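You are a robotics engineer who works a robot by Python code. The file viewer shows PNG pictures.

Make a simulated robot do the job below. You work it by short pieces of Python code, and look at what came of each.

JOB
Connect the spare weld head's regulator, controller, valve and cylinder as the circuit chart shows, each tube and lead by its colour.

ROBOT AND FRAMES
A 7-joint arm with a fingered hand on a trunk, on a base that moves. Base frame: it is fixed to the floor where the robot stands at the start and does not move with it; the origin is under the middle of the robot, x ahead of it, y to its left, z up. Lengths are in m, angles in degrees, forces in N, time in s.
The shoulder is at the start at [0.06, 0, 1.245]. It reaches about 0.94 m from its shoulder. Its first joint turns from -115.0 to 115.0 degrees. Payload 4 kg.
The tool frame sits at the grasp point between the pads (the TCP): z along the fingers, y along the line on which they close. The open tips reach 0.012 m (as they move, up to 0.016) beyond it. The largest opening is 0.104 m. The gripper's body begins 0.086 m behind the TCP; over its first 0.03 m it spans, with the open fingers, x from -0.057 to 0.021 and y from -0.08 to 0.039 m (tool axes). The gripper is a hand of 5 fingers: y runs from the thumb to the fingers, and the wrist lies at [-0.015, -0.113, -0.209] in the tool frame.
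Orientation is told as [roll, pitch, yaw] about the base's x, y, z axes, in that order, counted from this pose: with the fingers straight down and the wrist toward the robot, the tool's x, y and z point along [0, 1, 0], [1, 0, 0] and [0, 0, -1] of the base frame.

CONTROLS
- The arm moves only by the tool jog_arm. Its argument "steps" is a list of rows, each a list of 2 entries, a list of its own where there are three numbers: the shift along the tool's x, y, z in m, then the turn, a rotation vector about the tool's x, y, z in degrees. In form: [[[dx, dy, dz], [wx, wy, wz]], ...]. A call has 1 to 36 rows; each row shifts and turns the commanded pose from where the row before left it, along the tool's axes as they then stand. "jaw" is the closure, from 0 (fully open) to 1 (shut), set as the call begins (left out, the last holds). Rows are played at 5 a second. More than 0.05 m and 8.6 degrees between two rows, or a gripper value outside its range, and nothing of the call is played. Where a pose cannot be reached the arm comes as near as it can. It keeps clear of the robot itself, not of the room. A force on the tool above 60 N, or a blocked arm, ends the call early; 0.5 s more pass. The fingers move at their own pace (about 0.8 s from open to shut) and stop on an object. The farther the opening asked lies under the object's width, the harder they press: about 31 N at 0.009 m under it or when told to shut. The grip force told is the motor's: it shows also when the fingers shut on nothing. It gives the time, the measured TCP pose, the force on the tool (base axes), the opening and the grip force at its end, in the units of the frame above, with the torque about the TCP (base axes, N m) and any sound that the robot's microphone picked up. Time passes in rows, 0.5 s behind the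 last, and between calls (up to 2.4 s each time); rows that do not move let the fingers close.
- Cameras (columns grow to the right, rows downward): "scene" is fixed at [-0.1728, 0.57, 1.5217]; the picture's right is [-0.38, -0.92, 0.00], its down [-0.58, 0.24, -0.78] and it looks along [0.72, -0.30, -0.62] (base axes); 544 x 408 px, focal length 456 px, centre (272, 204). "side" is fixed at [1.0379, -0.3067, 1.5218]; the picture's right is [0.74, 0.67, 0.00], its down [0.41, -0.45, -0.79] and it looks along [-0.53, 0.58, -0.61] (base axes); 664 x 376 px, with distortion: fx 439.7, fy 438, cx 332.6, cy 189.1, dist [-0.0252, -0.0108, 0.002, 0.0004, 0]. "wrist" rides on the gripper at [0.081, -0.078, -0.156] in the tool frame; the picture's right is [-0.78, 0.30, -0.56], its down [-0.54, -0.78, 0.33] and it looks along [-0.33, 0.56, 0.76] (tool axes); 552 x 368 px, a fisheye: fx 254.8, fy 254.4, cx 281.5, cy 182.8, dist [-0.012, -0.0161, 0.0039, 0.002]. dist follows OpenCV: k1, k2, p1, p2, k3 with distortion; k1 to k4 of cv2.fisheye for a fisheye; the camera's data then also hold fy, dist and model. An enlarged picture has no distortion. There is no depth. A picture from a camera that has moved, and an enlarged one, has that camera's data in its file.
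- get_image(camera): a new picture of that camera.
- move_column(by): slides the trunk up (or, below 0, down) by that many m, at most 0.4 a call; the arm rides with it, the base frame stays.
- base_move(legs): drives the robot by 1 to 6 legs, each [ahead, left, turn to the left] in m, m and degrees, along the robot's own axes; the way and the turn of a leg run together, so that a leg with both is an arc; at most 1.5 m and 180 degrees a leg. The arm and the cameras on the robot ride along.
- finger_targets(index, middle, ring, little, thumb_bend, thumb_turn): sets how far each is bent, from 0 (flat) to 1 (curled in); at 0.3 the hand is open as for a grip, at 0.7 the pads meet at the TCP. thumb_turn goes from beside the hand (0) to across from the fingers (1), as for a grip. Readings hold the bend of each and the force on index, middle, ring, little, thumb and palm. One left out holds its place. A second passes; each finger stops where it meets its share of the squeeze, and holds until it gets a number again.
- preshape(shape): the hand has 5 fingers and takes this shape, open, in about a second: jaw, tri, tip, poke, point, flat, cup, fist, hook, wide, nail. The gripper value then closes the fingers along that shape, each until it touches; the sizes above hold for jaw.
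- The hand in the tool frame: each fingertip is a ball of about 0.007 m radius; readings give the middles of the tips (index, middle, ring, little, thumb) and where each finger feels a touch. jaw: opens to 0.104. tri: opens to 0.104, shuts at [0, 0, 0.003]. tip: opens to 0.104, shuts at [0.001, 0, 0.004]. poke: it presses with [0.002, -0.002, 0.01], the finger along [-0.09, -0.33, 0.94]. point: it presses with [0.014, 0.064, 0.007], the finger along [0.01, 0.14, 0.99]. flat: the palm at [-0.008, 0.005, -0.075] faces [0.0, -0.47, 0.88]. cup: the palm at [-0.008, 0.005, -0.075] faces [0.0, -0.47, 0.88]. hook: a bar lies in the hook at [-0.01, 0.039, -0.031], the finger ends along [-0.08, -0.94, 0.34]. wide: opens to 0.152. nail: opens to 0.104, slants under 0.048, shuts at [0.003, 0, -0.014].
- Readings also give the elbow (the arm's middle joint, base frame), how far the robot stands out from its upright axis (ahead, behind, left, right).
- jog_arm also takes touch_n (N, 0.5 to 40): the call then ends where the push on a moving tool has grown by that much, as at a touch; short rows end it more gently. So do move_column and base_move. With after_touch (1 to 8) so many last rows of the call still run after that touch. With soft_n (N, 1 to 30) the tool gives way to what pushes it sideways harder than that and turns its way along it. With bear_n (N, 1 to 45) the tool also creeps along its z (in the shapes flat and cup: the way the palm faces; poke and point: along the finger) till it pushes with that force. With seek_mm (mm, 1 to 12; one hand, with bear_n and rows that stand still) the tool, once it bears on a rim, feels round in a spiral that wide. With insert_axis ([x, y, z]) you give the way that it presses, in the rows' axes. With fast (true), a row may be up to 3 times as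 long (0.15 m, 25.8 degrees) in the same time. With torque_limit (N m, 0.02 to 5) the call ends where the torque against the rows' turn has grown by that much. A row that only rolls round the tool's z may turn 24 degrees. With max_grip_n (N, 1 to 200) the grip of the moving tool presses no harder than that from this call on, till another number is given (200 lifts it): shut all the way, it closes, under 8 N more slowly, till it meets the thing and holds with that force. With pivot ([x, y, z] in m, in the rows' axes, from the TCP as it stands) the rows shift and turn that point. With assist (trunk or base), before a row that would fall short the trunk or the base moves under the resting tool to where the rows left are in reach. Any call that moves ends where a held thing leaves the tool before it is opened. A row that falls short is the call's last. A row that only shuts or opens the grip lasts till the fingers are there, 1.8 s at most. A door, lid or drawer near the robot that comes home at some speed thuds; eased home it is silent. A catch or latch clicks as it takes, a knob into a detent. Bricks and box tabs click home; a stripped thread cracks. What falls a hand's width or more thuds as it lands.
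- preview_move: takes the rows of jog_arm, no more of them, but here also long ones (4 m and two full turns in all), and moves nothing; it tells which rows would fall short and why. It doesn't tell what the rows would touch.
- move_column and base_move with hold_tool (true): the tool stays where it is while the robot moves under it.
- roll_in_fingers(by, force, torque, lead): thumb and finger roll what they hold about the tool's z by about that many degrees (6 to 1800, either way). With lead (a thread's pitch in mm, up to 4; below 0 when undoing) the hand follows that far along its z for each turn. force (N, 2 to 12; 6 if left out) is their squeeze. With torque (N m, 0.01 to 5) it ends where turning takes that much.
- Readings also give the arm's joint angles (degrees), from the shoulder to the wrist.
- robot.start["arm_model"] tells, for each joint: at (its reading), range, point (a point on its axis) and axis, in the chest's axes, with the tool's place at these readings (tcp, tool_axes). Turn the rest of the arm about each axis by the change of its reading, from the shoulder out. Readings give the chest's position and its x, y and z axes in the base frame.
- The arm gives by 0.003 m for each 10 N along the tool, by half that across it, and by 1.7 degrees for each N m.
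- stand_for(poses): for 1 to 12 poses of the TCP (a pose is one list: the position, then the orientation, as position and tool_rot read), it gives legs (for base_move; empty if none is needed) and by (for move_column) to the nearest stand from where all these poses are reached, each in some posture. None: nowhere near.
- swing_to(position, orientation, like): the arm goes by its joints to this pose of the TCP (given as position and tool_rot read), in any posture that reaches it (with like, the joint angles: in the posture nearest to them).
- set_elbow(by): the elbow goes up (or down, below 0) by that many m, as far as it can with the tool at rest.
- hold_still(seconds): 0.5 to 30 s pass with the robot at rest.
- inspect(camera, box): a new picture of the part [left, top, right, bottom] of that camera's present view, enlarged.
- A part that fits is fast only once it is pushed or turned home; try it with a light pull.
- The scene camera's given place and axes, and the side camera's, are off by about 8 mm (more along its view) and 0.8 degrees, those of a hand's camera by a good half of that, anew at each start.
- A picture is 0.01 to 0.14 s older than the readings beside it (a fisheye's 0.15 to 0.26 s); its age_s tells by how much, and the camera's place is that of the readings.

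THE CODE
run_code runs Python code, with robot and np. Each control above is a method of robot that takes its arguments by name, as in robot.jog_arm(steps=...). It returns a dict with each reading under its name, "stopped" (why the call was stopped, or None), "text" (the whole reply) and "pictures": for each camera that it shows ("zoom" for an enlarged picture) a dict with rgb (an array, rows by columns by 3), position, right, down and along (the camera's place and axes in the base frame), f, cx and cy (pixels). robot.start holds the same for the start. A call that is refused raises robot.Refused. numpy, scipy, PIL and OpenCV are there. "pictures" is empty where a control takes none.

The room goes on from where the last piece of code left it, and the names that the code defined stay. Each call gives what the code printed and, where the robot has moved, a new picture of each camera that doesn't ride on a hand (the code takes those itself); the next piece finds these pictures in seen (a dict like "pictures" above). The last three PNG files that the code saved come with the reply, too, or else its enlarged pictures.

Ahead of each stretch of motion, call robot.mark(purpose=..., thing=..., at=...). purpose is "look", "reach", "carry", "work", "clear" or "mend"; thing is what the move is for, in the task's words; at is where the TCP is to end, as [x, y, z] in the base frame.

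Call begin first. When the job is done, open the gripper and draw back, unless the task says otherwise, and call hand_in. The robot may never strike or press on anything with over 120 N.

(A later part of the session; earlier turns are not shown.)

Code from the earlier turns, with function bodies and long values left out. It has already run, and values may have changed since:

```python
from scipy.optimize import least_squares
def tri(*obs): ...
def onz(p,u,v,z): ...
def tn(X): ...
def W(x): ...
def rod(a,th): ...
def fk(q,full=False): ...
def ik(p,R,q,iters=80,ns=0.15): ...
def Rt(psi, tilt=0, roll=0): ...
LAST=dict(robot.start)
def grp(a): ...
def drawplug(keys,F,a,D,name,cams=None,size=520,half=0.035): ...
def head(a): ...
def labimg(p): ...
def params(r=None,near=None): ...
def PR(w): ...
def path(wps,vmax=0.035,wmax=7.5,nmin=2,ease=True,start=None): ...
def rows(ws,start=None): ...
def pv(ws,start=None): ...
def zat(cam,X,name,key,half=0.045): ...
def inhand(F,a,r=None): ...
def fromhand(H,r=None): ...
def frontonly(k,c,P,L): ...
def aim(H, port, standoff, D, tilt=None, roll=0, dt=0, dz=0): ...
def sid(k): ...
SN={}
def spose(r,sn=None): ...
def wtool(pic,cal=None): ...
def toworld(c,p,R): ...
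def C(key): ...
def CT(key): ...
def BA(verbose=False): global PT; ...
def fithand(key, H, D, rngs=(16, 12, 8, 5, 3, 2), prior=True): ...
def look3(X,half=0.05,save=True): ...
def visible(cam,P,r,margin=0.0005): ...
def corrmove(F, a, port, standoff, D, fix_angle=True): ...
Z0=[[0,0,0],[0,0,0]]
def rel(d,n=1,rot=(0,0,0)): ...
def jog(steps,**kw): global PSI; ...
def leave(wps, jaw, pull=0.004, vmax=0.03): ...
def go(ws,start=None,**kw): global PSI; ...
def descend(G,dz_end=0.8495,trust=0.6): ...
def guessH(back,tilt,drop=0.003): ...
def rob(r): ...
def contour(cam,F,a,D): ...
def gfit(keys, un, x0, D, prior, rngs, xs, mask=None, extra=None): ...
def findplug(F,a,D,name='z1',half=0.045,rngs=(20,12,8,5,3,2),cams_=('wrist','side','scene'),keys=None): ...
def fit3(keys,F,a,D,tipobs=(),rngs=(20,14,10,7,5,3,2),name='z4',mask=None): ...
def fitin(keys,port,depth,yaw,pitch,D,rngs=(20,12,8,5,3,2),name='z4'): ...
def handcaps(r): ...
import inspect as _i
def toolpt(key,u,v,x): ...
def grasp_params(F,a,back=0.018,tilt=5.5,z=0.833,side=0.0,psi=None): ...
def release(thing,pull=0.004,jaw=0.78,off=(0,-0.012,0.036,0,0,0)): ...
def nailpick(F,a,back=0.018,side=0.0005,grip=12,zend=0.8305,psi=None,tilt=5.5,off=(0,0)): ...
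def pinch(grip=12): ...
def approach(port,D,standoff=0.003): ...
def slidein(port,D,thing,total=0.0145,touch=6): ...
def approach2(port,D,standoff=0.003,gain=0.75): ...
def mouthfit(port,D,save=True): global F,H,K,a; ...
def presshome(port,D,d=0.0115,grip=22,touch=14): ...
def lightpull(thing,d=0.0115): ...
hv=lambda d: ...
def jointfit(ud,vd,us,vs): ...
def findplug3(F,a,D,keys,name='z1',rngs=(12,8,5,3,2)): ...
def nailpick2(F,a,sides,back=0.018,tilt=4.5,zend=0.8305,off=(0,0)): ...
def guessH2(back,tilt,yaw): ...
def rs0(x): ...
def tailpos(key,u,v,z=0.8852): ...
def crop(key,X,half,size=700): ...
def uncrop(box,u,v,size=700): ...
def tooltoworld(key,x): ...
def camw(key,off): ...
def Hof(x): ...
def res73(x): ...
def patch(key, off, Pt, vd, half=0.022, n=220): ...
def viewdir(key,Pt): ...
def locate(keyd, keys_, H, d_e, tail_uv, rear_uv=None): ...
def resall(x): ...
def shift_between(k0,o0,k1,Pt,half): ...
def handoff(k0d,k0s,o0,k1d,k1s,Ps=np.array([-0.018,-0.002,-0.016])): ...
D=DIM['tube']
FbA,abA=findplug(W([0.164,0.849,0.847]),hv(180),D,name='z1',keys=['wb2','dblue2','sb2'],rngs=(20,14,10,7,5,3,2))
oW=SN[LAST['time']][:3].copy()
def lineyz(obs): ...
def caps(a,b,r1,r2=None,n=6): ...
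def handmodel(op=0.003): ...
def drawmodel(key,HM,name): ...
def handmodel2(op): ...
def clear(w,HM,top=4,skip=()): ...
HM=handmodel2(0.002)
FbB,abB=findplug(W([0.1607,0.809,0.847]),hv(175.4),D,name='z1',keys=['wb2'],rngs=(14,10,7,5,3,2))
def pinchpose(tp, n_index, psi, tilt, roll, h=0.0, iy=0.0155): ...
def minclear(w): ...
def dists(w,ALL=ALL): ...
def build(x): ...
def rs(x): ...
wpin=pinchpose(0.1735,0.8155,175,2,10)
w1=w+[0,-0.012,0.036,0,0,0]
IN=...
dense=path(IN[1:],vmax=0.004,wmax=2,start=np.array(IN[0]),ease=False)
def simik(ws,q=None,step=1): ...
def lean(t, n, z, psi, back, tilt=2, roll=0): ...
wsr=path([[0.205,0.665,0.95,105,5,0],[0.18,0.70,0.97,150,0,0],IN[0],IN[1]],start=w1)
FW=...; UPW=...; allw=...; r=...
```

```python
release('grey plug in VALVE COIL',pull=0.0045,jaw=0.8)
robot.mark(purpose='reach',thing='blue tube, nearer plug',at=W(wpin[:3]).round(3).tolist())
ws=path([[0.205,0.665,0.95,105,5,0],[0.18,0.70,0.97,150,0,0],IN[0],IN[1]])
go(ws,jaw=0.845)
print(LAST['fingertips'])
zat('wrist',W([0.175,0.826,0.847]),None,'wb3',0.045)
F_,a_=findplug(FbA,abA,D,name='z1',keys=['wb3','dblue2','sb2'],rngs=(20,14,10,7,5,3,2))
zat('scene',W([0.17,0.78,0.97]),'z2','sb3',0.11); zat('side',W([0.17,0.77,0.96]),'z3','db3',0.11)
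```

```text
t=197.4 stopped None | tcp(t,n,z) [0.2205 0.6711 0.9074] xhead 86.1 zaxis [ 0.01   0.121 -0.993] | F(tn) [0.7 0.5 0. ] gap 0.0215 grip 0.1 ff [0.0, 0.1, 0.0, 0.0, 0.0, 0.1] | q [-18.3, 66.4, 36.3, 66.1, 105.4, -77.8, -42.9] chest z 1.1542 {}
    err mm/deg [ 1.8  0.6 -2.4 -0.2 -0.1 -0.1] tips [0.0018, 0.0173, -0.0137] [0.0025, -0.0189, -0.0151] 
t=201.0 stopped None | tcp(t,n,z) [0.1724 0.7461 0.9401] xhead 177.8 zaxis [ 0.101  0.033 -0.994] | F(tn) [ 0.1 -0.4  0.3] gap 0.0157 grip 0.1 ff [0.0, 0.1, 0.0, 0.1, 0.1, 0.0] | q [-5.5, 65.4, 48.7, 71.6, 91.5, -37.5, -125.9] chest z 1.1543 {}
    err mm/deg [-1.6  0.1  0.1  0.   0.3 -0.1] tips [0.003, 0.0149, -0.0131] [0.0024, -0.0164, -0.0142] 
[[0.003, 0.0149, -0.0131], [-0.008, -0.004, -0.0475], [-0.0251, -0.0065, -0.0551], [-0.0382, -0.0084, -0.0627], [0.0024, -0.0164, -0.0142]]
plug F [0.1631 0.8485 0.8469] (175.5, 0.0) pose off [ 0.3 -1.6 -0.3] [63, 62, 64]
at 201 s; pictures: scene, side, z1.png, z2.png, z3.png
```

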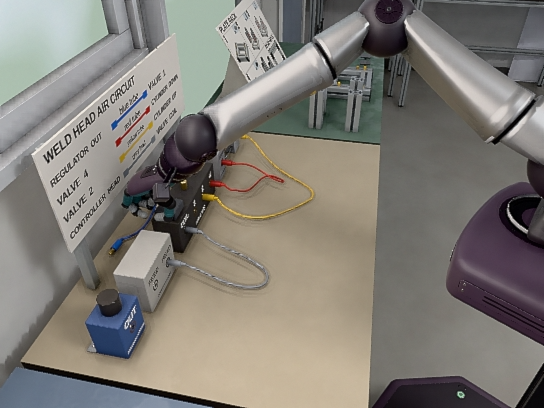

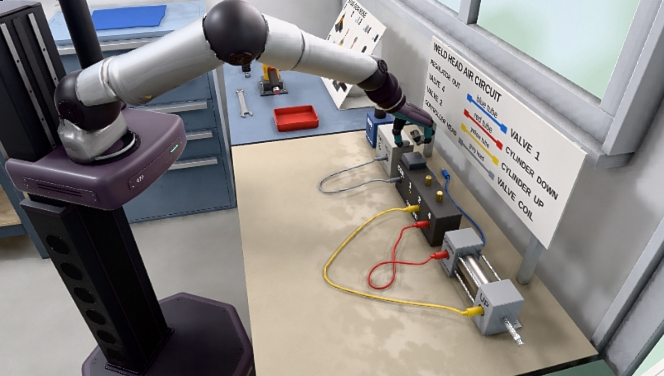

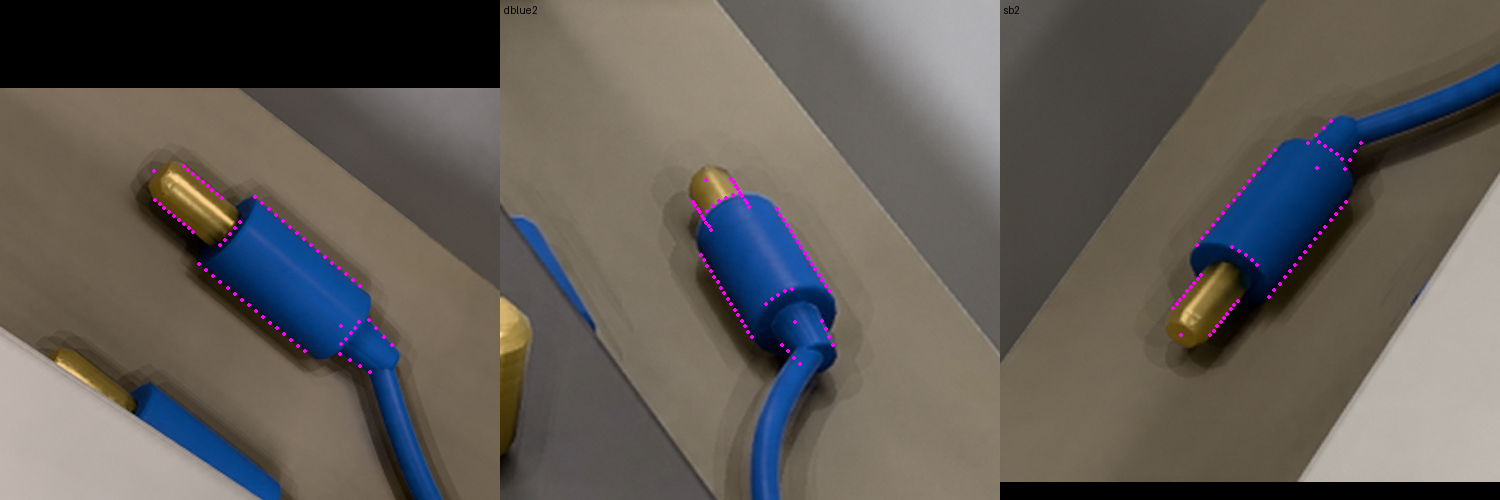

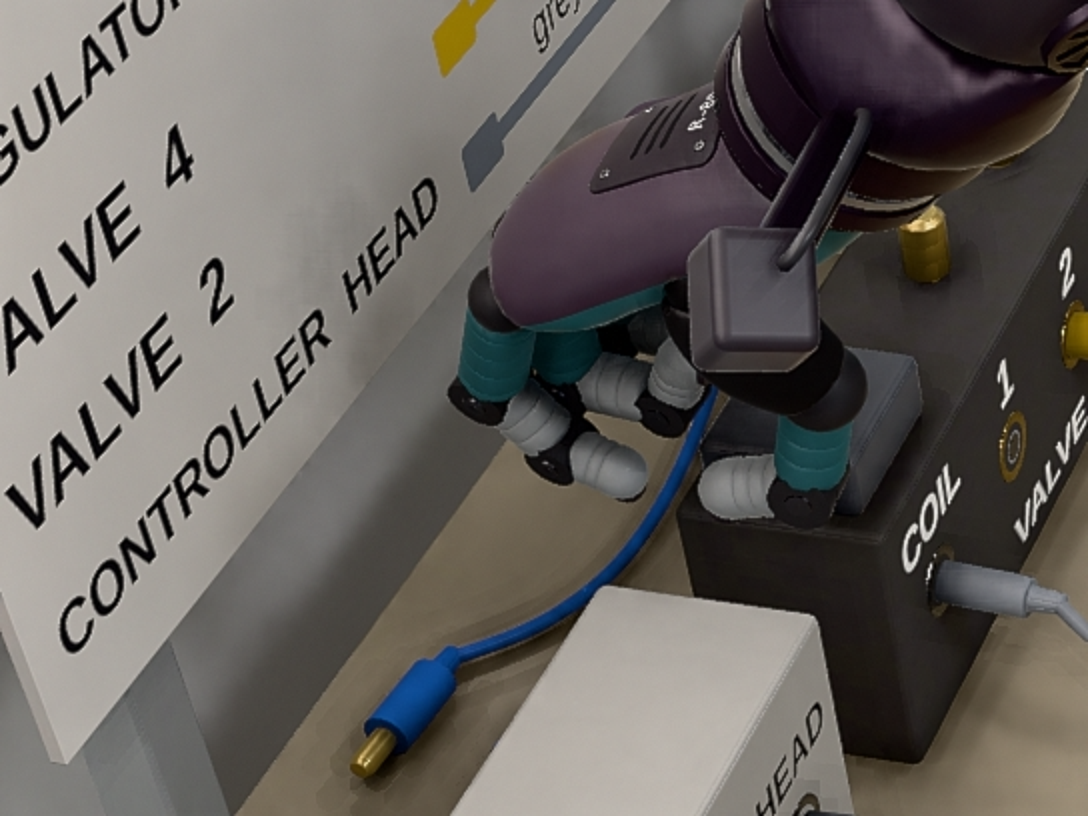

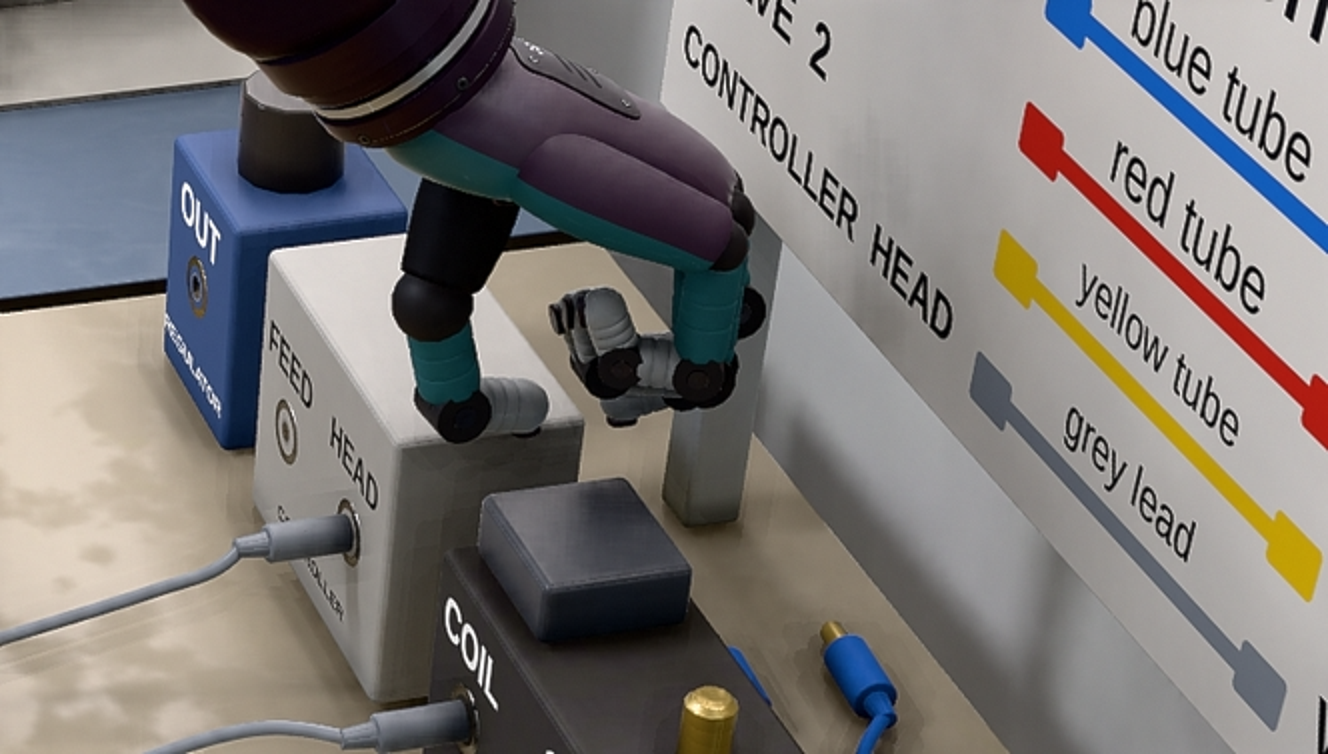

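```python
print('little DIP',toolpt('db3',620,372,-0.0455).round(4),'little PIP',toolpt('db3',703,380,-0.049).round(4))
print('middle DIP',toolpt('sb3',660,412,-0.001).round(4),'middle PIP',toolpt('sb3',565,398,-0.002).round(4))
print('index DIP',toolpt('sb3',548,466,0.012).round(4),'PIP',toolpt('sb3',477,402,0.014).round(4),'thumb IP',toolpt('sb3',802,507,0.011).round(4),toolpt('db3',463,420,-0.007).round(4))
X,res=tri((C('db3'),430/2,302/2),(C('sb3'),820/2,385/2)); p,R=spose(LAST); print('thumb MCP',R.T@(X-p),res)
X,res=tri((C('db3'),528/2,432/2),(C('sb3'),726/2,520/2)); print('thumb nail',R.T@(X-p),res)
```

```text
little DIP [-0.0455 -0.0051 -0.0475] little PIP [-0.049   0.0173 -0.0434]
middle DIP [-0.001   0.0036 -0.034 ] middle PIP [-0.002   0.0308 -0.0313]
index DIP [ 0.012   0.0311 -0.0202] PIP [ 0.014   0.0449 -0.0416] thumb IP [ 0.011  -0.0384 -0.0222] [-0.007  -0.0356 -0.0196]
thumb MCP [-0.001  -0.0436 -0.0546] [0.0005, 0.0005]
thumb nail [ 0.0058 -0.012  -0.0057] [0.0006, 0.0006]
at 201 s; pictures: none, as the robot has not moved
```

```python
HMopen=handmodel2(0.0025); ex=[]
for m,p_,d_,t_ in (((-0.008,0.033,-0.082),(-0.010,0.031,-0.031),(-0.009,0.0036,-0.034),(-0.008,-0.004,-0.0475)),((-0.026,0.030,-0.083),(-0.027,0.026,-0.036),(-0.026,0.0,-0.040),(-0.025,-0.0065,-0.055)),((-0.045,0.025,-0.083),(-0.042,0.0173,-0.043),(-0.039,-0.005,-0.0475),(-0.038,-0.0084,-0.063))):
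    ex+=caps(m,p_,0.010,0.0085)+caps(p_,d_,0.0085,0.008,4)+caps(d_,t_,0.008,0.0075,4)
HMopen['curled']=np.array(ex); HMshut=handmodel2(0.0); HM=HMopen
IN=[[0.174,0.728,0.965,172,-4,-1],[0.174,0.746,0.94,178,-6,-2],[0.173,0.762,0.92,179,-7,-3],[0.172,0.7735,0.902,180,-7.5,-4],[0.1715,0.7755,0.887,180,-7,-2],[0.171,0.779,0.873,177,-2,6],[0.172,0.789,0.862,175,1.5,10],[0.1750,0.8015,0.853,175,2,10]]
dense=path(IN[2:],vmax=0.004,wmax=2,start=np.array(IN[1]),ease=False)
for w in dense[::2]: print(w.round(3),[(float(c[0]),c[1],c[2]) for c in clear(w,HM,3)])
w0=params(); w0[:3]+=tn(SN[LAST['time']][:3]); print('true start',w0)
ws=path(IN[2:],vmax=0.0065,wmax=3,start=w0,ease=False); print(len(ws))
r=robot.preview_move(steps=rows(np.r_[ws,[wpin]],w0)); print(r['text'].split('\n')[0])
```

```text
[  0.174   0.749   0.937 178.141  -6.178  -2.141] [(17.6, 'thumb', 'coil'), (18.5, 'index', 'chart'), (19.6, 'thumb', 'ctrl')]
[  0.174   0.754   0.931 178.435  -6.512  -2.435] [(14.4, 'index', 'chart'), (16.0, 'thumb', 'ctrl'), (16.3, 'thumb', 'coil')]
[  0.173   0.758   0.925 178.748  -6.808  -2.748] [(12.3, 'index', 'chart'), (13.0, 'thumb', 'ctrl'), (15.1, 'curled', 'coil')]
[  0.173   0.763   0.919 179.085  -7.054  -3.085] [(10.6, 'index', 'chart'), (10.9, 'curled', 'coil'), (11.5, 'thumb', 'ctrl')]
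[  0.173   0.768   0.912 179.524  -7.285  -3.524] [(9.0, 'index', 'chart'), (9.4, 'curled', 'coil'), (10.9, 'thumb', 'ctrl')]
[  0.172   0.772   0.906 179.92   -7.466  -3.92 ] [(8.2, 'index', 'chart'), (9.7, 'curled', 'coil'), (10.2, 'thumb', 'ctrl')]
[  0.172   0.774   0.898 180.     -7.464  -3.834] [(7.5, 'curled', 'coil'), (9.4, 'curled', 'chart'), (9.4, 'index', 'chart')]
[  0.172   0.775   0.89  180.     -7.195  -2.718] [(6.9, 'curled', 'chart'), (7.5, 'curled', 'coil'), (8.3, 'curled', 'valve')]
[  0.171   0.776   0.883 179.594  -6.185  -0.351] [(5.5, 'curled', 'chart'), (6.0, 'palm', 'chart'), (6.9, 'thenar', 'ctrl')]
[  0.171   0.777   0.878 178.375  -4.217   2.818] [(6.5, 'palm', 'chart'), (6.6, 'thenar', 'ctrl'), (7.1, 'curled', 'chart')]
[  0.171   0.779   0.873 177.063  -2.108   5.858] [(6.8, 'thenar', 'ctrl'), (9.8, 'curled', 'valve'), (10.0, 'thumb', 'ctrl')]
[  0.171   0.783   0.867 175.712   0.135   8.642] [(7.1, 'thenar', 'ctrl'), (8.1, 'thenar', 'valve'), (8.1, 'thumb', 'valve')]
[  0.172   0.789   0.862 175.      1.502  10.   ] [(6.2, 'thenar', 'valve'), (6.4, 'thumb', 'valve'), (8.9, 'thenar', 'ctrl')]
[  0.173   0.795   0.857 175.      1.865  10.   ] [(4.8, 'thenar', 'valve'), (4.8, 'thumb', 'valve'), (11.1, 'palm', 'chart')]
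[  0.175   0.802   0.853 175.      2.     10.   ] [(4.1, 'thenar', 'valve'), (4.1, 'thumb', 'valve'), (10.4, 'palm', 'chart')]
true start [  0.1727   0.7445   0.9398 178.0252  -5.7     -2.1   ]
18
every row is in reach
at 201 s; pictures: scene, side
```

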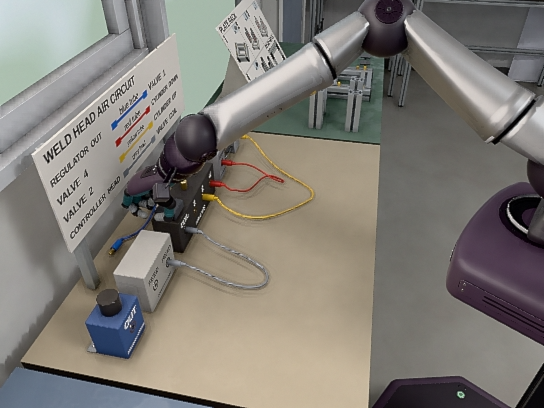

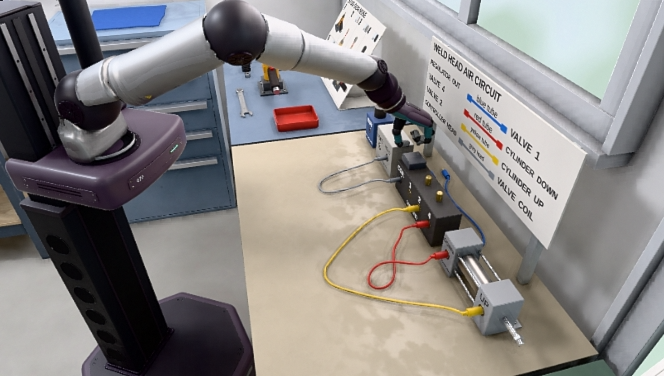

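```python
w0[:3]=[0.173,0.745,0.9399]
ws=path(IN[2:],vmax=0.0065,wmax=3,start=w0,ease=False)
go(ws,start=w0,touch_n=3)
zat('wrist',W([0.17,0.815,0.85]),'z2','wb4',0.06)
F_,a_=findplug(FbA,abA,D,name='z1',keys=['wb4','dblue2','sb2'],rngs=(14,10,7,5,3,2))
zat('scene',W([0.17,0.80,0.90]),'z3','sb4',0.10); zat('side',W([0.17,0.80,0.90]),None,'db4',0.10)
```

```text
t=206.1 stopped None | tcp(t,n,z) [0.1754 0.8017 0.8537] xhead 174.9 zaxis [-0.046 -0.169 -0.985] | F(tn) [ 0.3  0.1 -0.2] gap 0.0157 grip 0.1 ff [0.1, 0.1, 0.0, 0.0, 0.0, 0.0] | q [-14.7, 87.9, 59.0, 33.1, 108.7, -49.4, -156.6] chest z 1.1542 {}
    err mm/deg [ 0.4  0.2  0.7  0.2 -0.2 -0.1] tips [0.003, 0.0149, -0.0131] [0.0024, -0.0164, -0.0142] 
plug F [0.1629 0.8485 0.8469] (175.9, 0.0) pose off [-0.8 -0.1 -0.6] [34, 21, 43]
at 206 s; pictures: scene, side, z2.png, z1.png, z3.png
```

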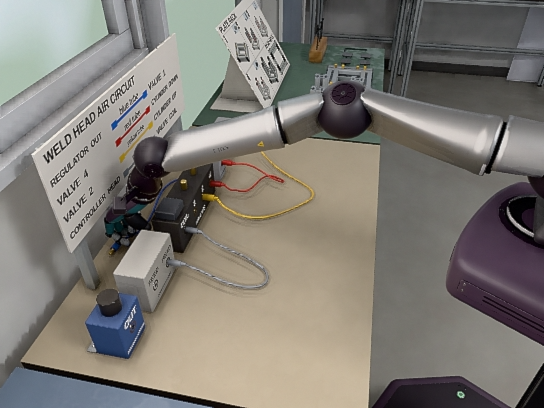

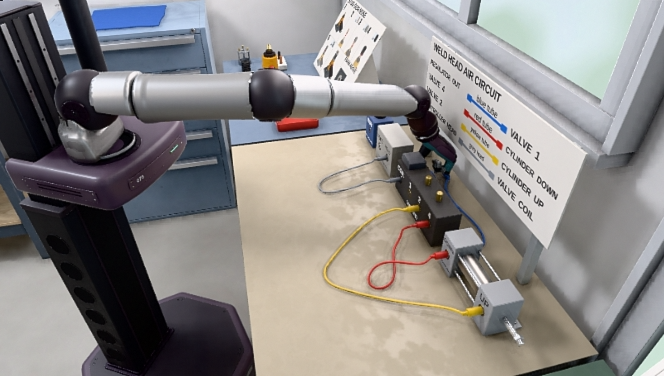

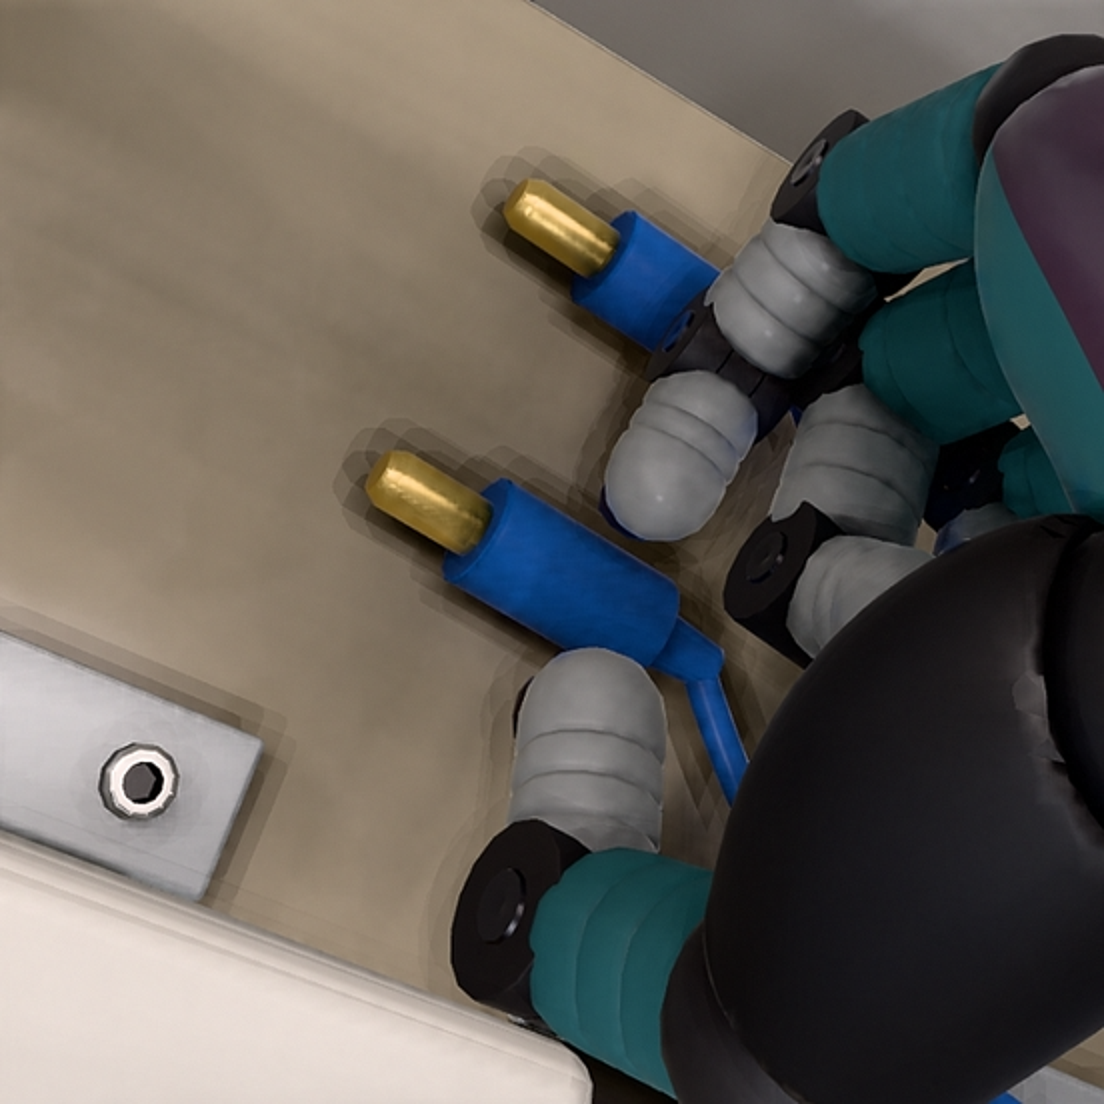

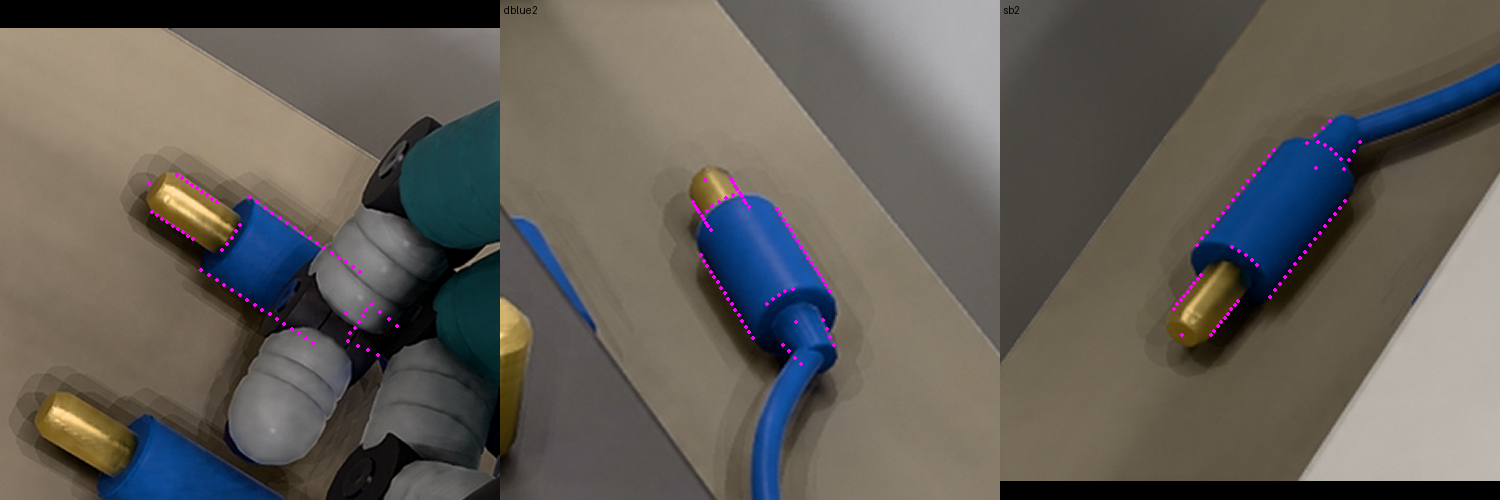

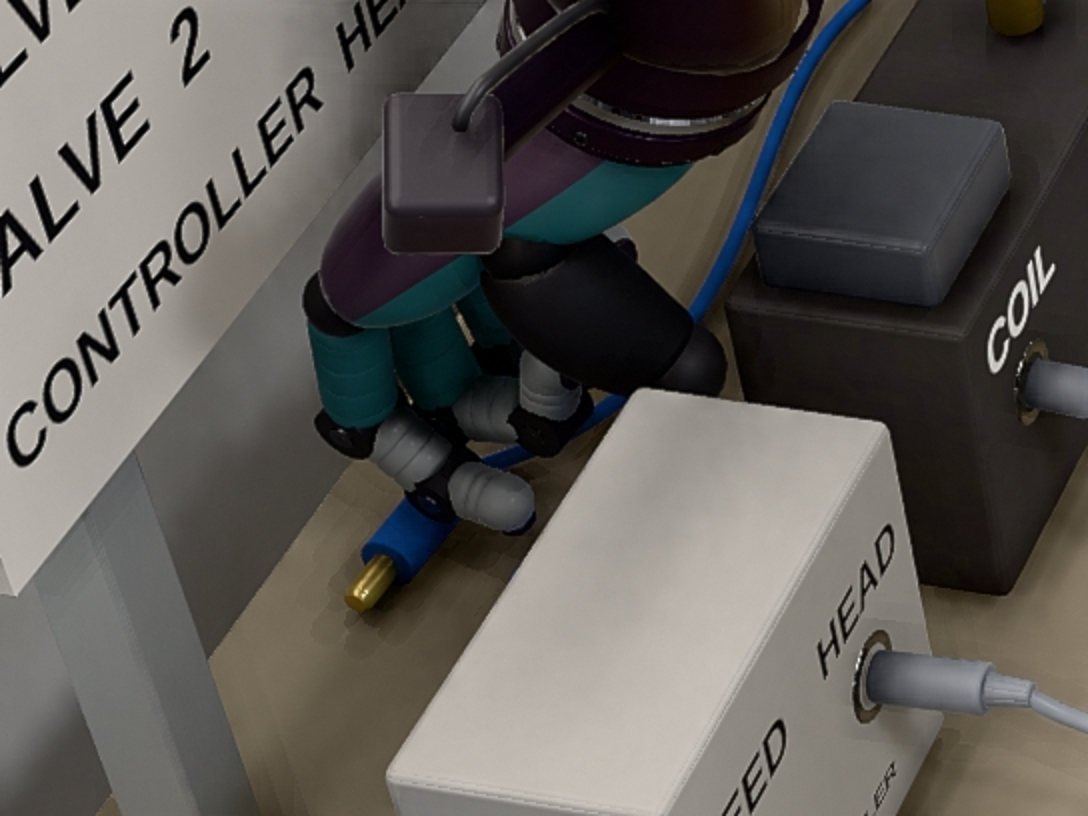

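```python
o4=SN[LAST['time']][:3].copy(); cw=C('wb4')
print('B',tn(onz(cw,380/2,473/2,0.847)),tn(onz(cw,712/2,668/2,0.847)))
w0=params(); w0[:3]+=tn(o4); print(w0)
ws=np.array([pinchpose(0.1738,n,175,2,10,h=h*1e-3,iy=0.0149) for n,h in ((0.8205,13),(0.8204,8.5),(0.8188,5.5),(0.8170,3),(0.8158,0.8),(0.8155,-1),(0.8155,-3))])
print(ws.round(4)); print(clear(ws[-2],HM,3))
go(ws,start=w0,touch_n=2.5)
zat('wrist',W([0.17,0.81,0.85]),'z2','wb5',0.06); zat('scene',W([0.17,0.80,0.90]),'z3','sb5',0.10)
```

```text
B [0.1475 0.8099 0.847 ] [0.1973 0.8061 0.847 ]
[  0.1746   0.8017   0.8531 175.2252   1.8      9.9   ]
[[  0.1766   0.8032   0.8485 175.       2.      10.    ]
 [  0.1766   0.8031   0.844  175.       2.      10.    ]
 [  0.1766   0.8015   0.841  175.       2.      10.    ]
 [  0.1766   0.7997   0.8385 175.       2.      10.    ]
 [  0.1766   0.7985   0.8363 175.       2.      10.    ]
 [  0.1766   0.7982   0.8345 175.       2.      10.    ]
 [  0.1766   0.7982   0.8325 175.       2.      10.    ]]
[(np.float64(1.6), 'thenar', 'valve'), (np.float64(1.6), 'thumb', 'valve'), (np.float64(6.2), 'palm', 'coil')]
t=207.7 stopped stopped in row 5: the force on the tool changed by as much as was asked; the commanded pose now lies on the row's line, as far along as the tool got | tcp(t,n,z) [0.1766 0.8025 0.8411] xhead 174.4 zaxis [-0.045 -0.17  -0.984] | F(tn) [0.5 0.6 0.8] gap 0.0157 grip 0.1 ff [0.0, 0.0, 0.0, 0.1, 0.0, 0.0] | q [-15.1, 89.0, 58.8, 32.1, 108.5, -49.0, -156.5] chest z 1.1542 {}
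    err mm/deg [ 0.   4.3  8.6 -0.3 -0.3  0. ] tips [0.003, 0.0149, -0.0131] [0.0024, -0.0164, -0.0142]
at 208 s; pictures: scene, side, z2.png, z3.png
```

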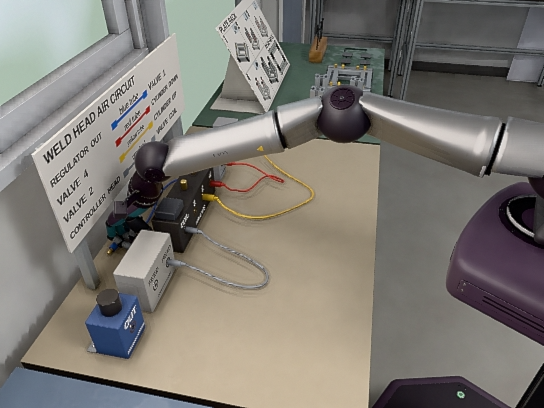

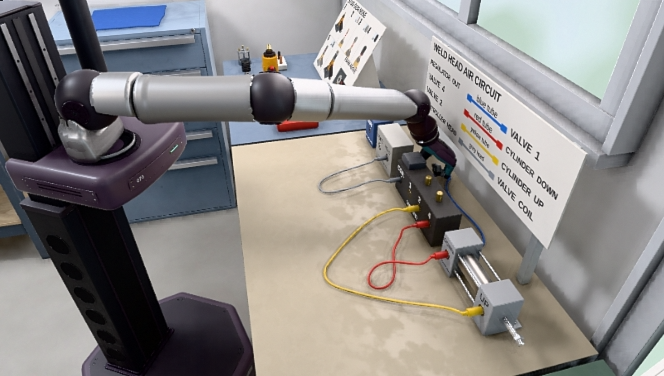

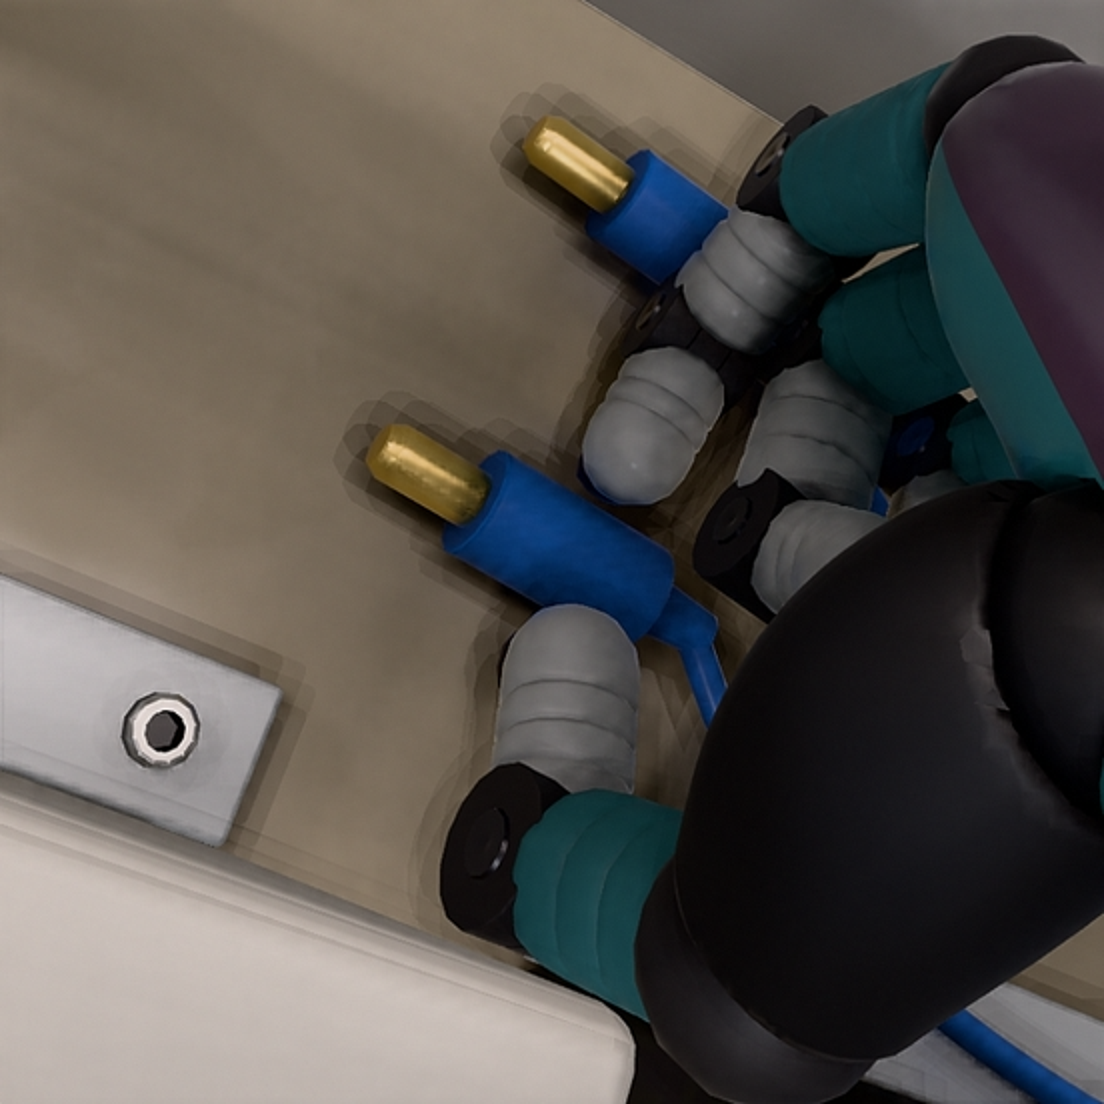

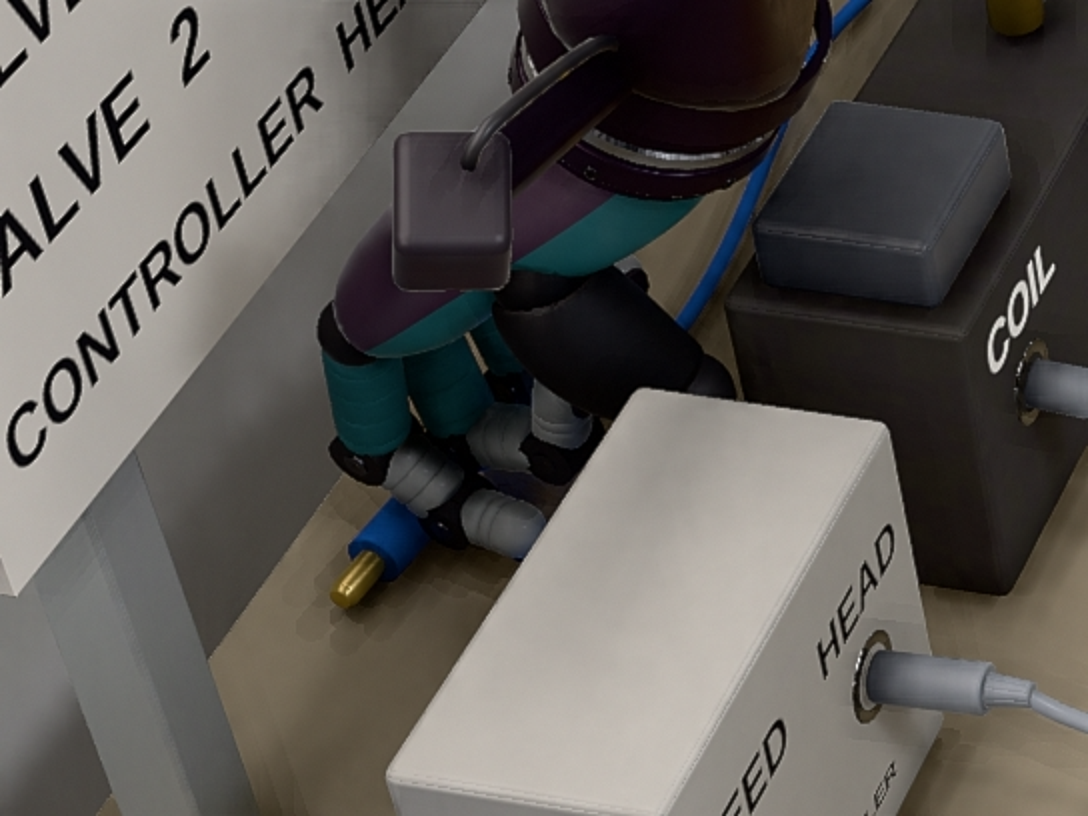

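```python
FbB=W([0.1612,0.8088,0.847])
def offby(key,Fk,ak):
    # shift of the hand's pose that makes a known, unmoved plug fit in the hand camera
    x,F_,a_,cnt=gfit([key],lambda x:(Fk,ak),[0.0],D,lambda x,F,a:[x[0]],(14,10,7,5,3,2),[1.0]); print('pose off',(tn(x[-3:])*1e3).round(1),cnt); return x[-3:]
o4b=offby('wb4',FbB,abB); o5=offby('wb5',FbB,abB)
FbA2,abA2=findplug(FbA+W([0,0.0035,0]),hv(173),D,name='z1',keys=['wb5','sb5'],rngs=(14,10,7,5,3,2))
SN[LAST['time']]=np.r_[o5,0,0,0]
w0=params(); w0[:3]+=tn(o5); print(w0, w0[:3]+Rt(*w0[3:])@[0.003,0.0149,-0.0131])
```

```text
pose off [ 0.6 -0.3 -0.4] [56]
pose off [1.9 1.8 1.2] [47]
plug F [0.1612 0.8525 0.8469] (174.2, 0.0) pose off [-1.5  0.1 -0.3] [36, 40]
[  0.1785   0.8043   0.8423 174.7252   1.7     10.    ] [0.1774 0.8214 0.8527]
at 208 s; pictures: z1.png
```

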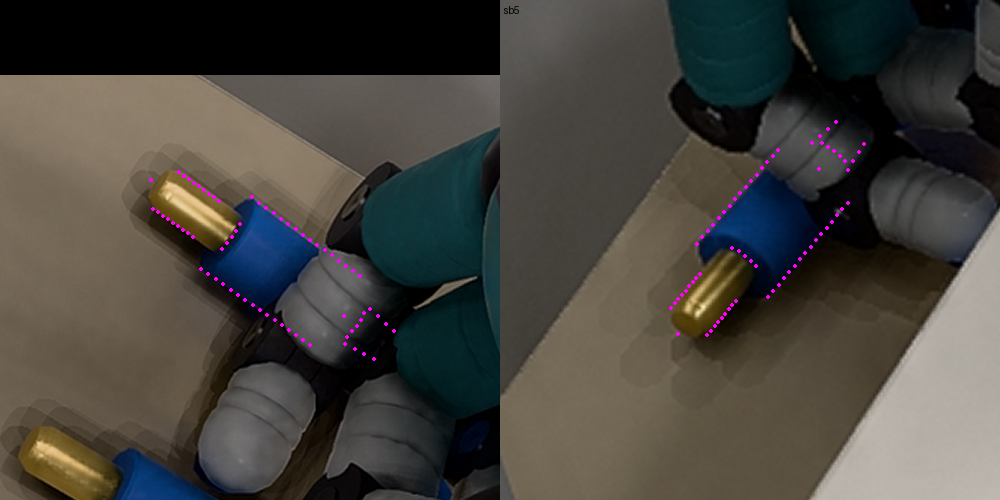

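```python
for k,uv,cuv,o in (('wblue',(582,445),(578,405),oW),('wb4',(140,781),(263,740),o4),('wb5',(161,731),(282,689),np.zeros(3))):
    c=camw(k,o); print(k,tn(onz(c,uv[0]/2,uv[1]/2,0.848)),tn(onz(c,cuv[0]/2,cuv[1]/2,0.843)))
c=camw('wb5',np.zeros(3)); print('B',tn(onz(c,380/2,447/2,0.847)),tn(onz(c,708/2,630/2,0.847)))
```

```text
wblue [0.1356 0.769  0.848 ] [0.1471 0.778  0.843 ]
wb4 [0.1357 0.7692 0.848 ] [0.1478 0.778  0.843 ]
wb5 [0.1354 0.7698 0.848 ] [0.1476 0.7787 0.843 ]
B [0.1466 0.8075 0.847 ] [0.1962 0.8044 0.847 ]
at 208 s; pictures: none, as the robot has not moved
```

```python
r=jog(rel([0.0003,-0.0004,-0.0045],2)+rel([0,0,-0.0045],3),touch_n=2.5)
zat('wrist',W([0.17,0.81,0.85]),'z2','wb6',0.06)
```

```text
t=209.1 stopped stopped in row 4: the force on the tool changed by as much as was asked; the commanded pose now lies on the row's line, as far along as the tool got | tcp(t,n,z) [0.1771 0.8021 0.8389] xhead 174.4 zaxis [-0.045 -0.17  -0.984] | F(tn) [0.2 0.5 0.1] gap 0.0167 grip 0.1 ff [0.0, 0.0, 0.1, 0.0, 0.0, 0.0] | q [-15.0, 89.3, 58.8, 32.0, 108.3, -48.7, -156.5] chest z 1.1542 {}
    tips [0.0029, 0.0165, -0.0138] [0.0024, -0.0164, -0.0142] []
at 210 s; pictures: scene, side, z2.png
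```

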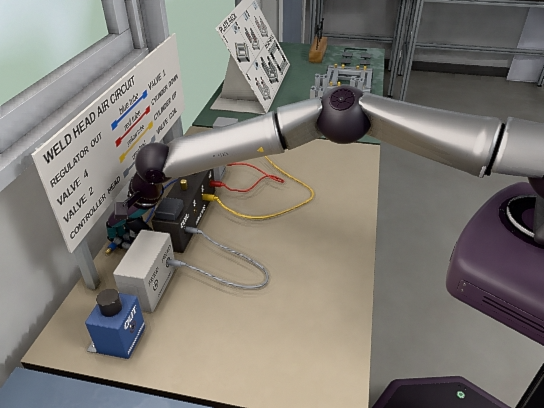

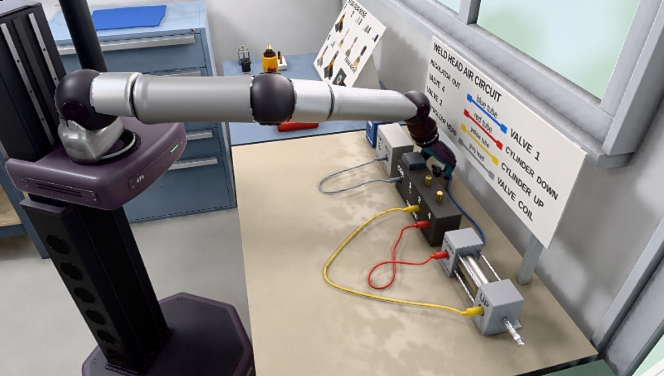

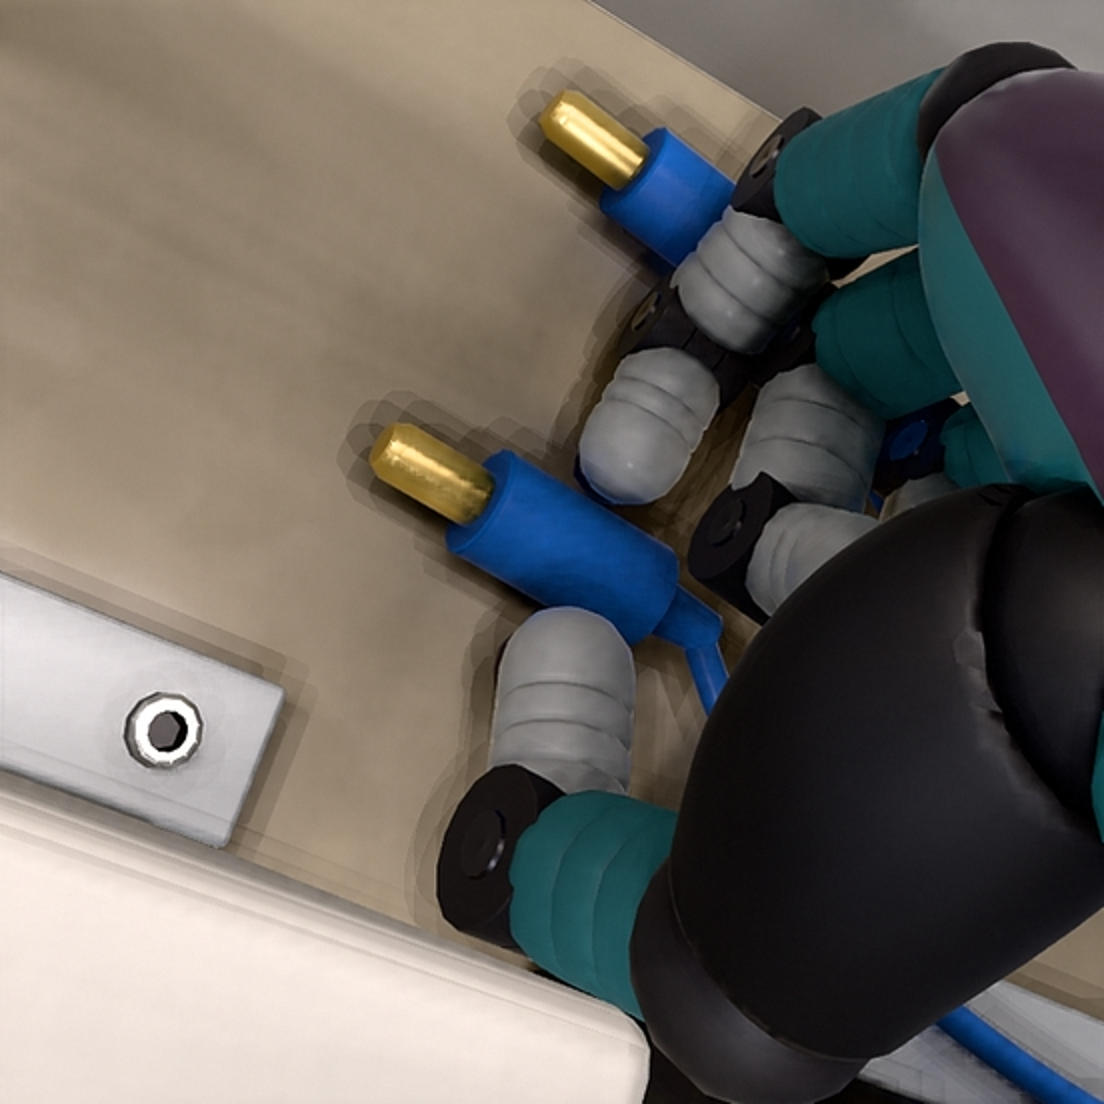

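```python
r=jog([Z0]*3,bear_n=3)
print(LAST['touch'],LAST['finger forces'])
zat('wrist',W([0.17,0.81,0.85]),'z2','wb7',0.06)
```

```text
t=210.4 stopped None | tcp(t,n,z) [0.1782 0.8021 0.8368] xhead 174.4 zaxis [-0.045 -0.168 -0.985] | F(tn) [0.8 0.2 1.7] gap 0.0168 grip 0.0 ff [2.5, 0.0, 0.0, 0.0, 0.1, 0.0] | q [-15.0, 89.5, 58.8, 32.1, 108.1, -48.3, -156.3] chest z 1.1543 {}
    tips [0.0028, 0.0148, -0.014] [0.0024, -0.0164, -0.0142] ['mean force: [-0.13, -0.34, 0.66]', 'touch: [[0.0006, 0.0411, -0.0251], -, -, -, -]']
[[0.0006, 0.0411, -0.0251], None, None, None, None] [2.5, 0.0, 0.0, 0.0, 0.1, 0.0]
at 210 s; pictures: scene, side, z2.png
```

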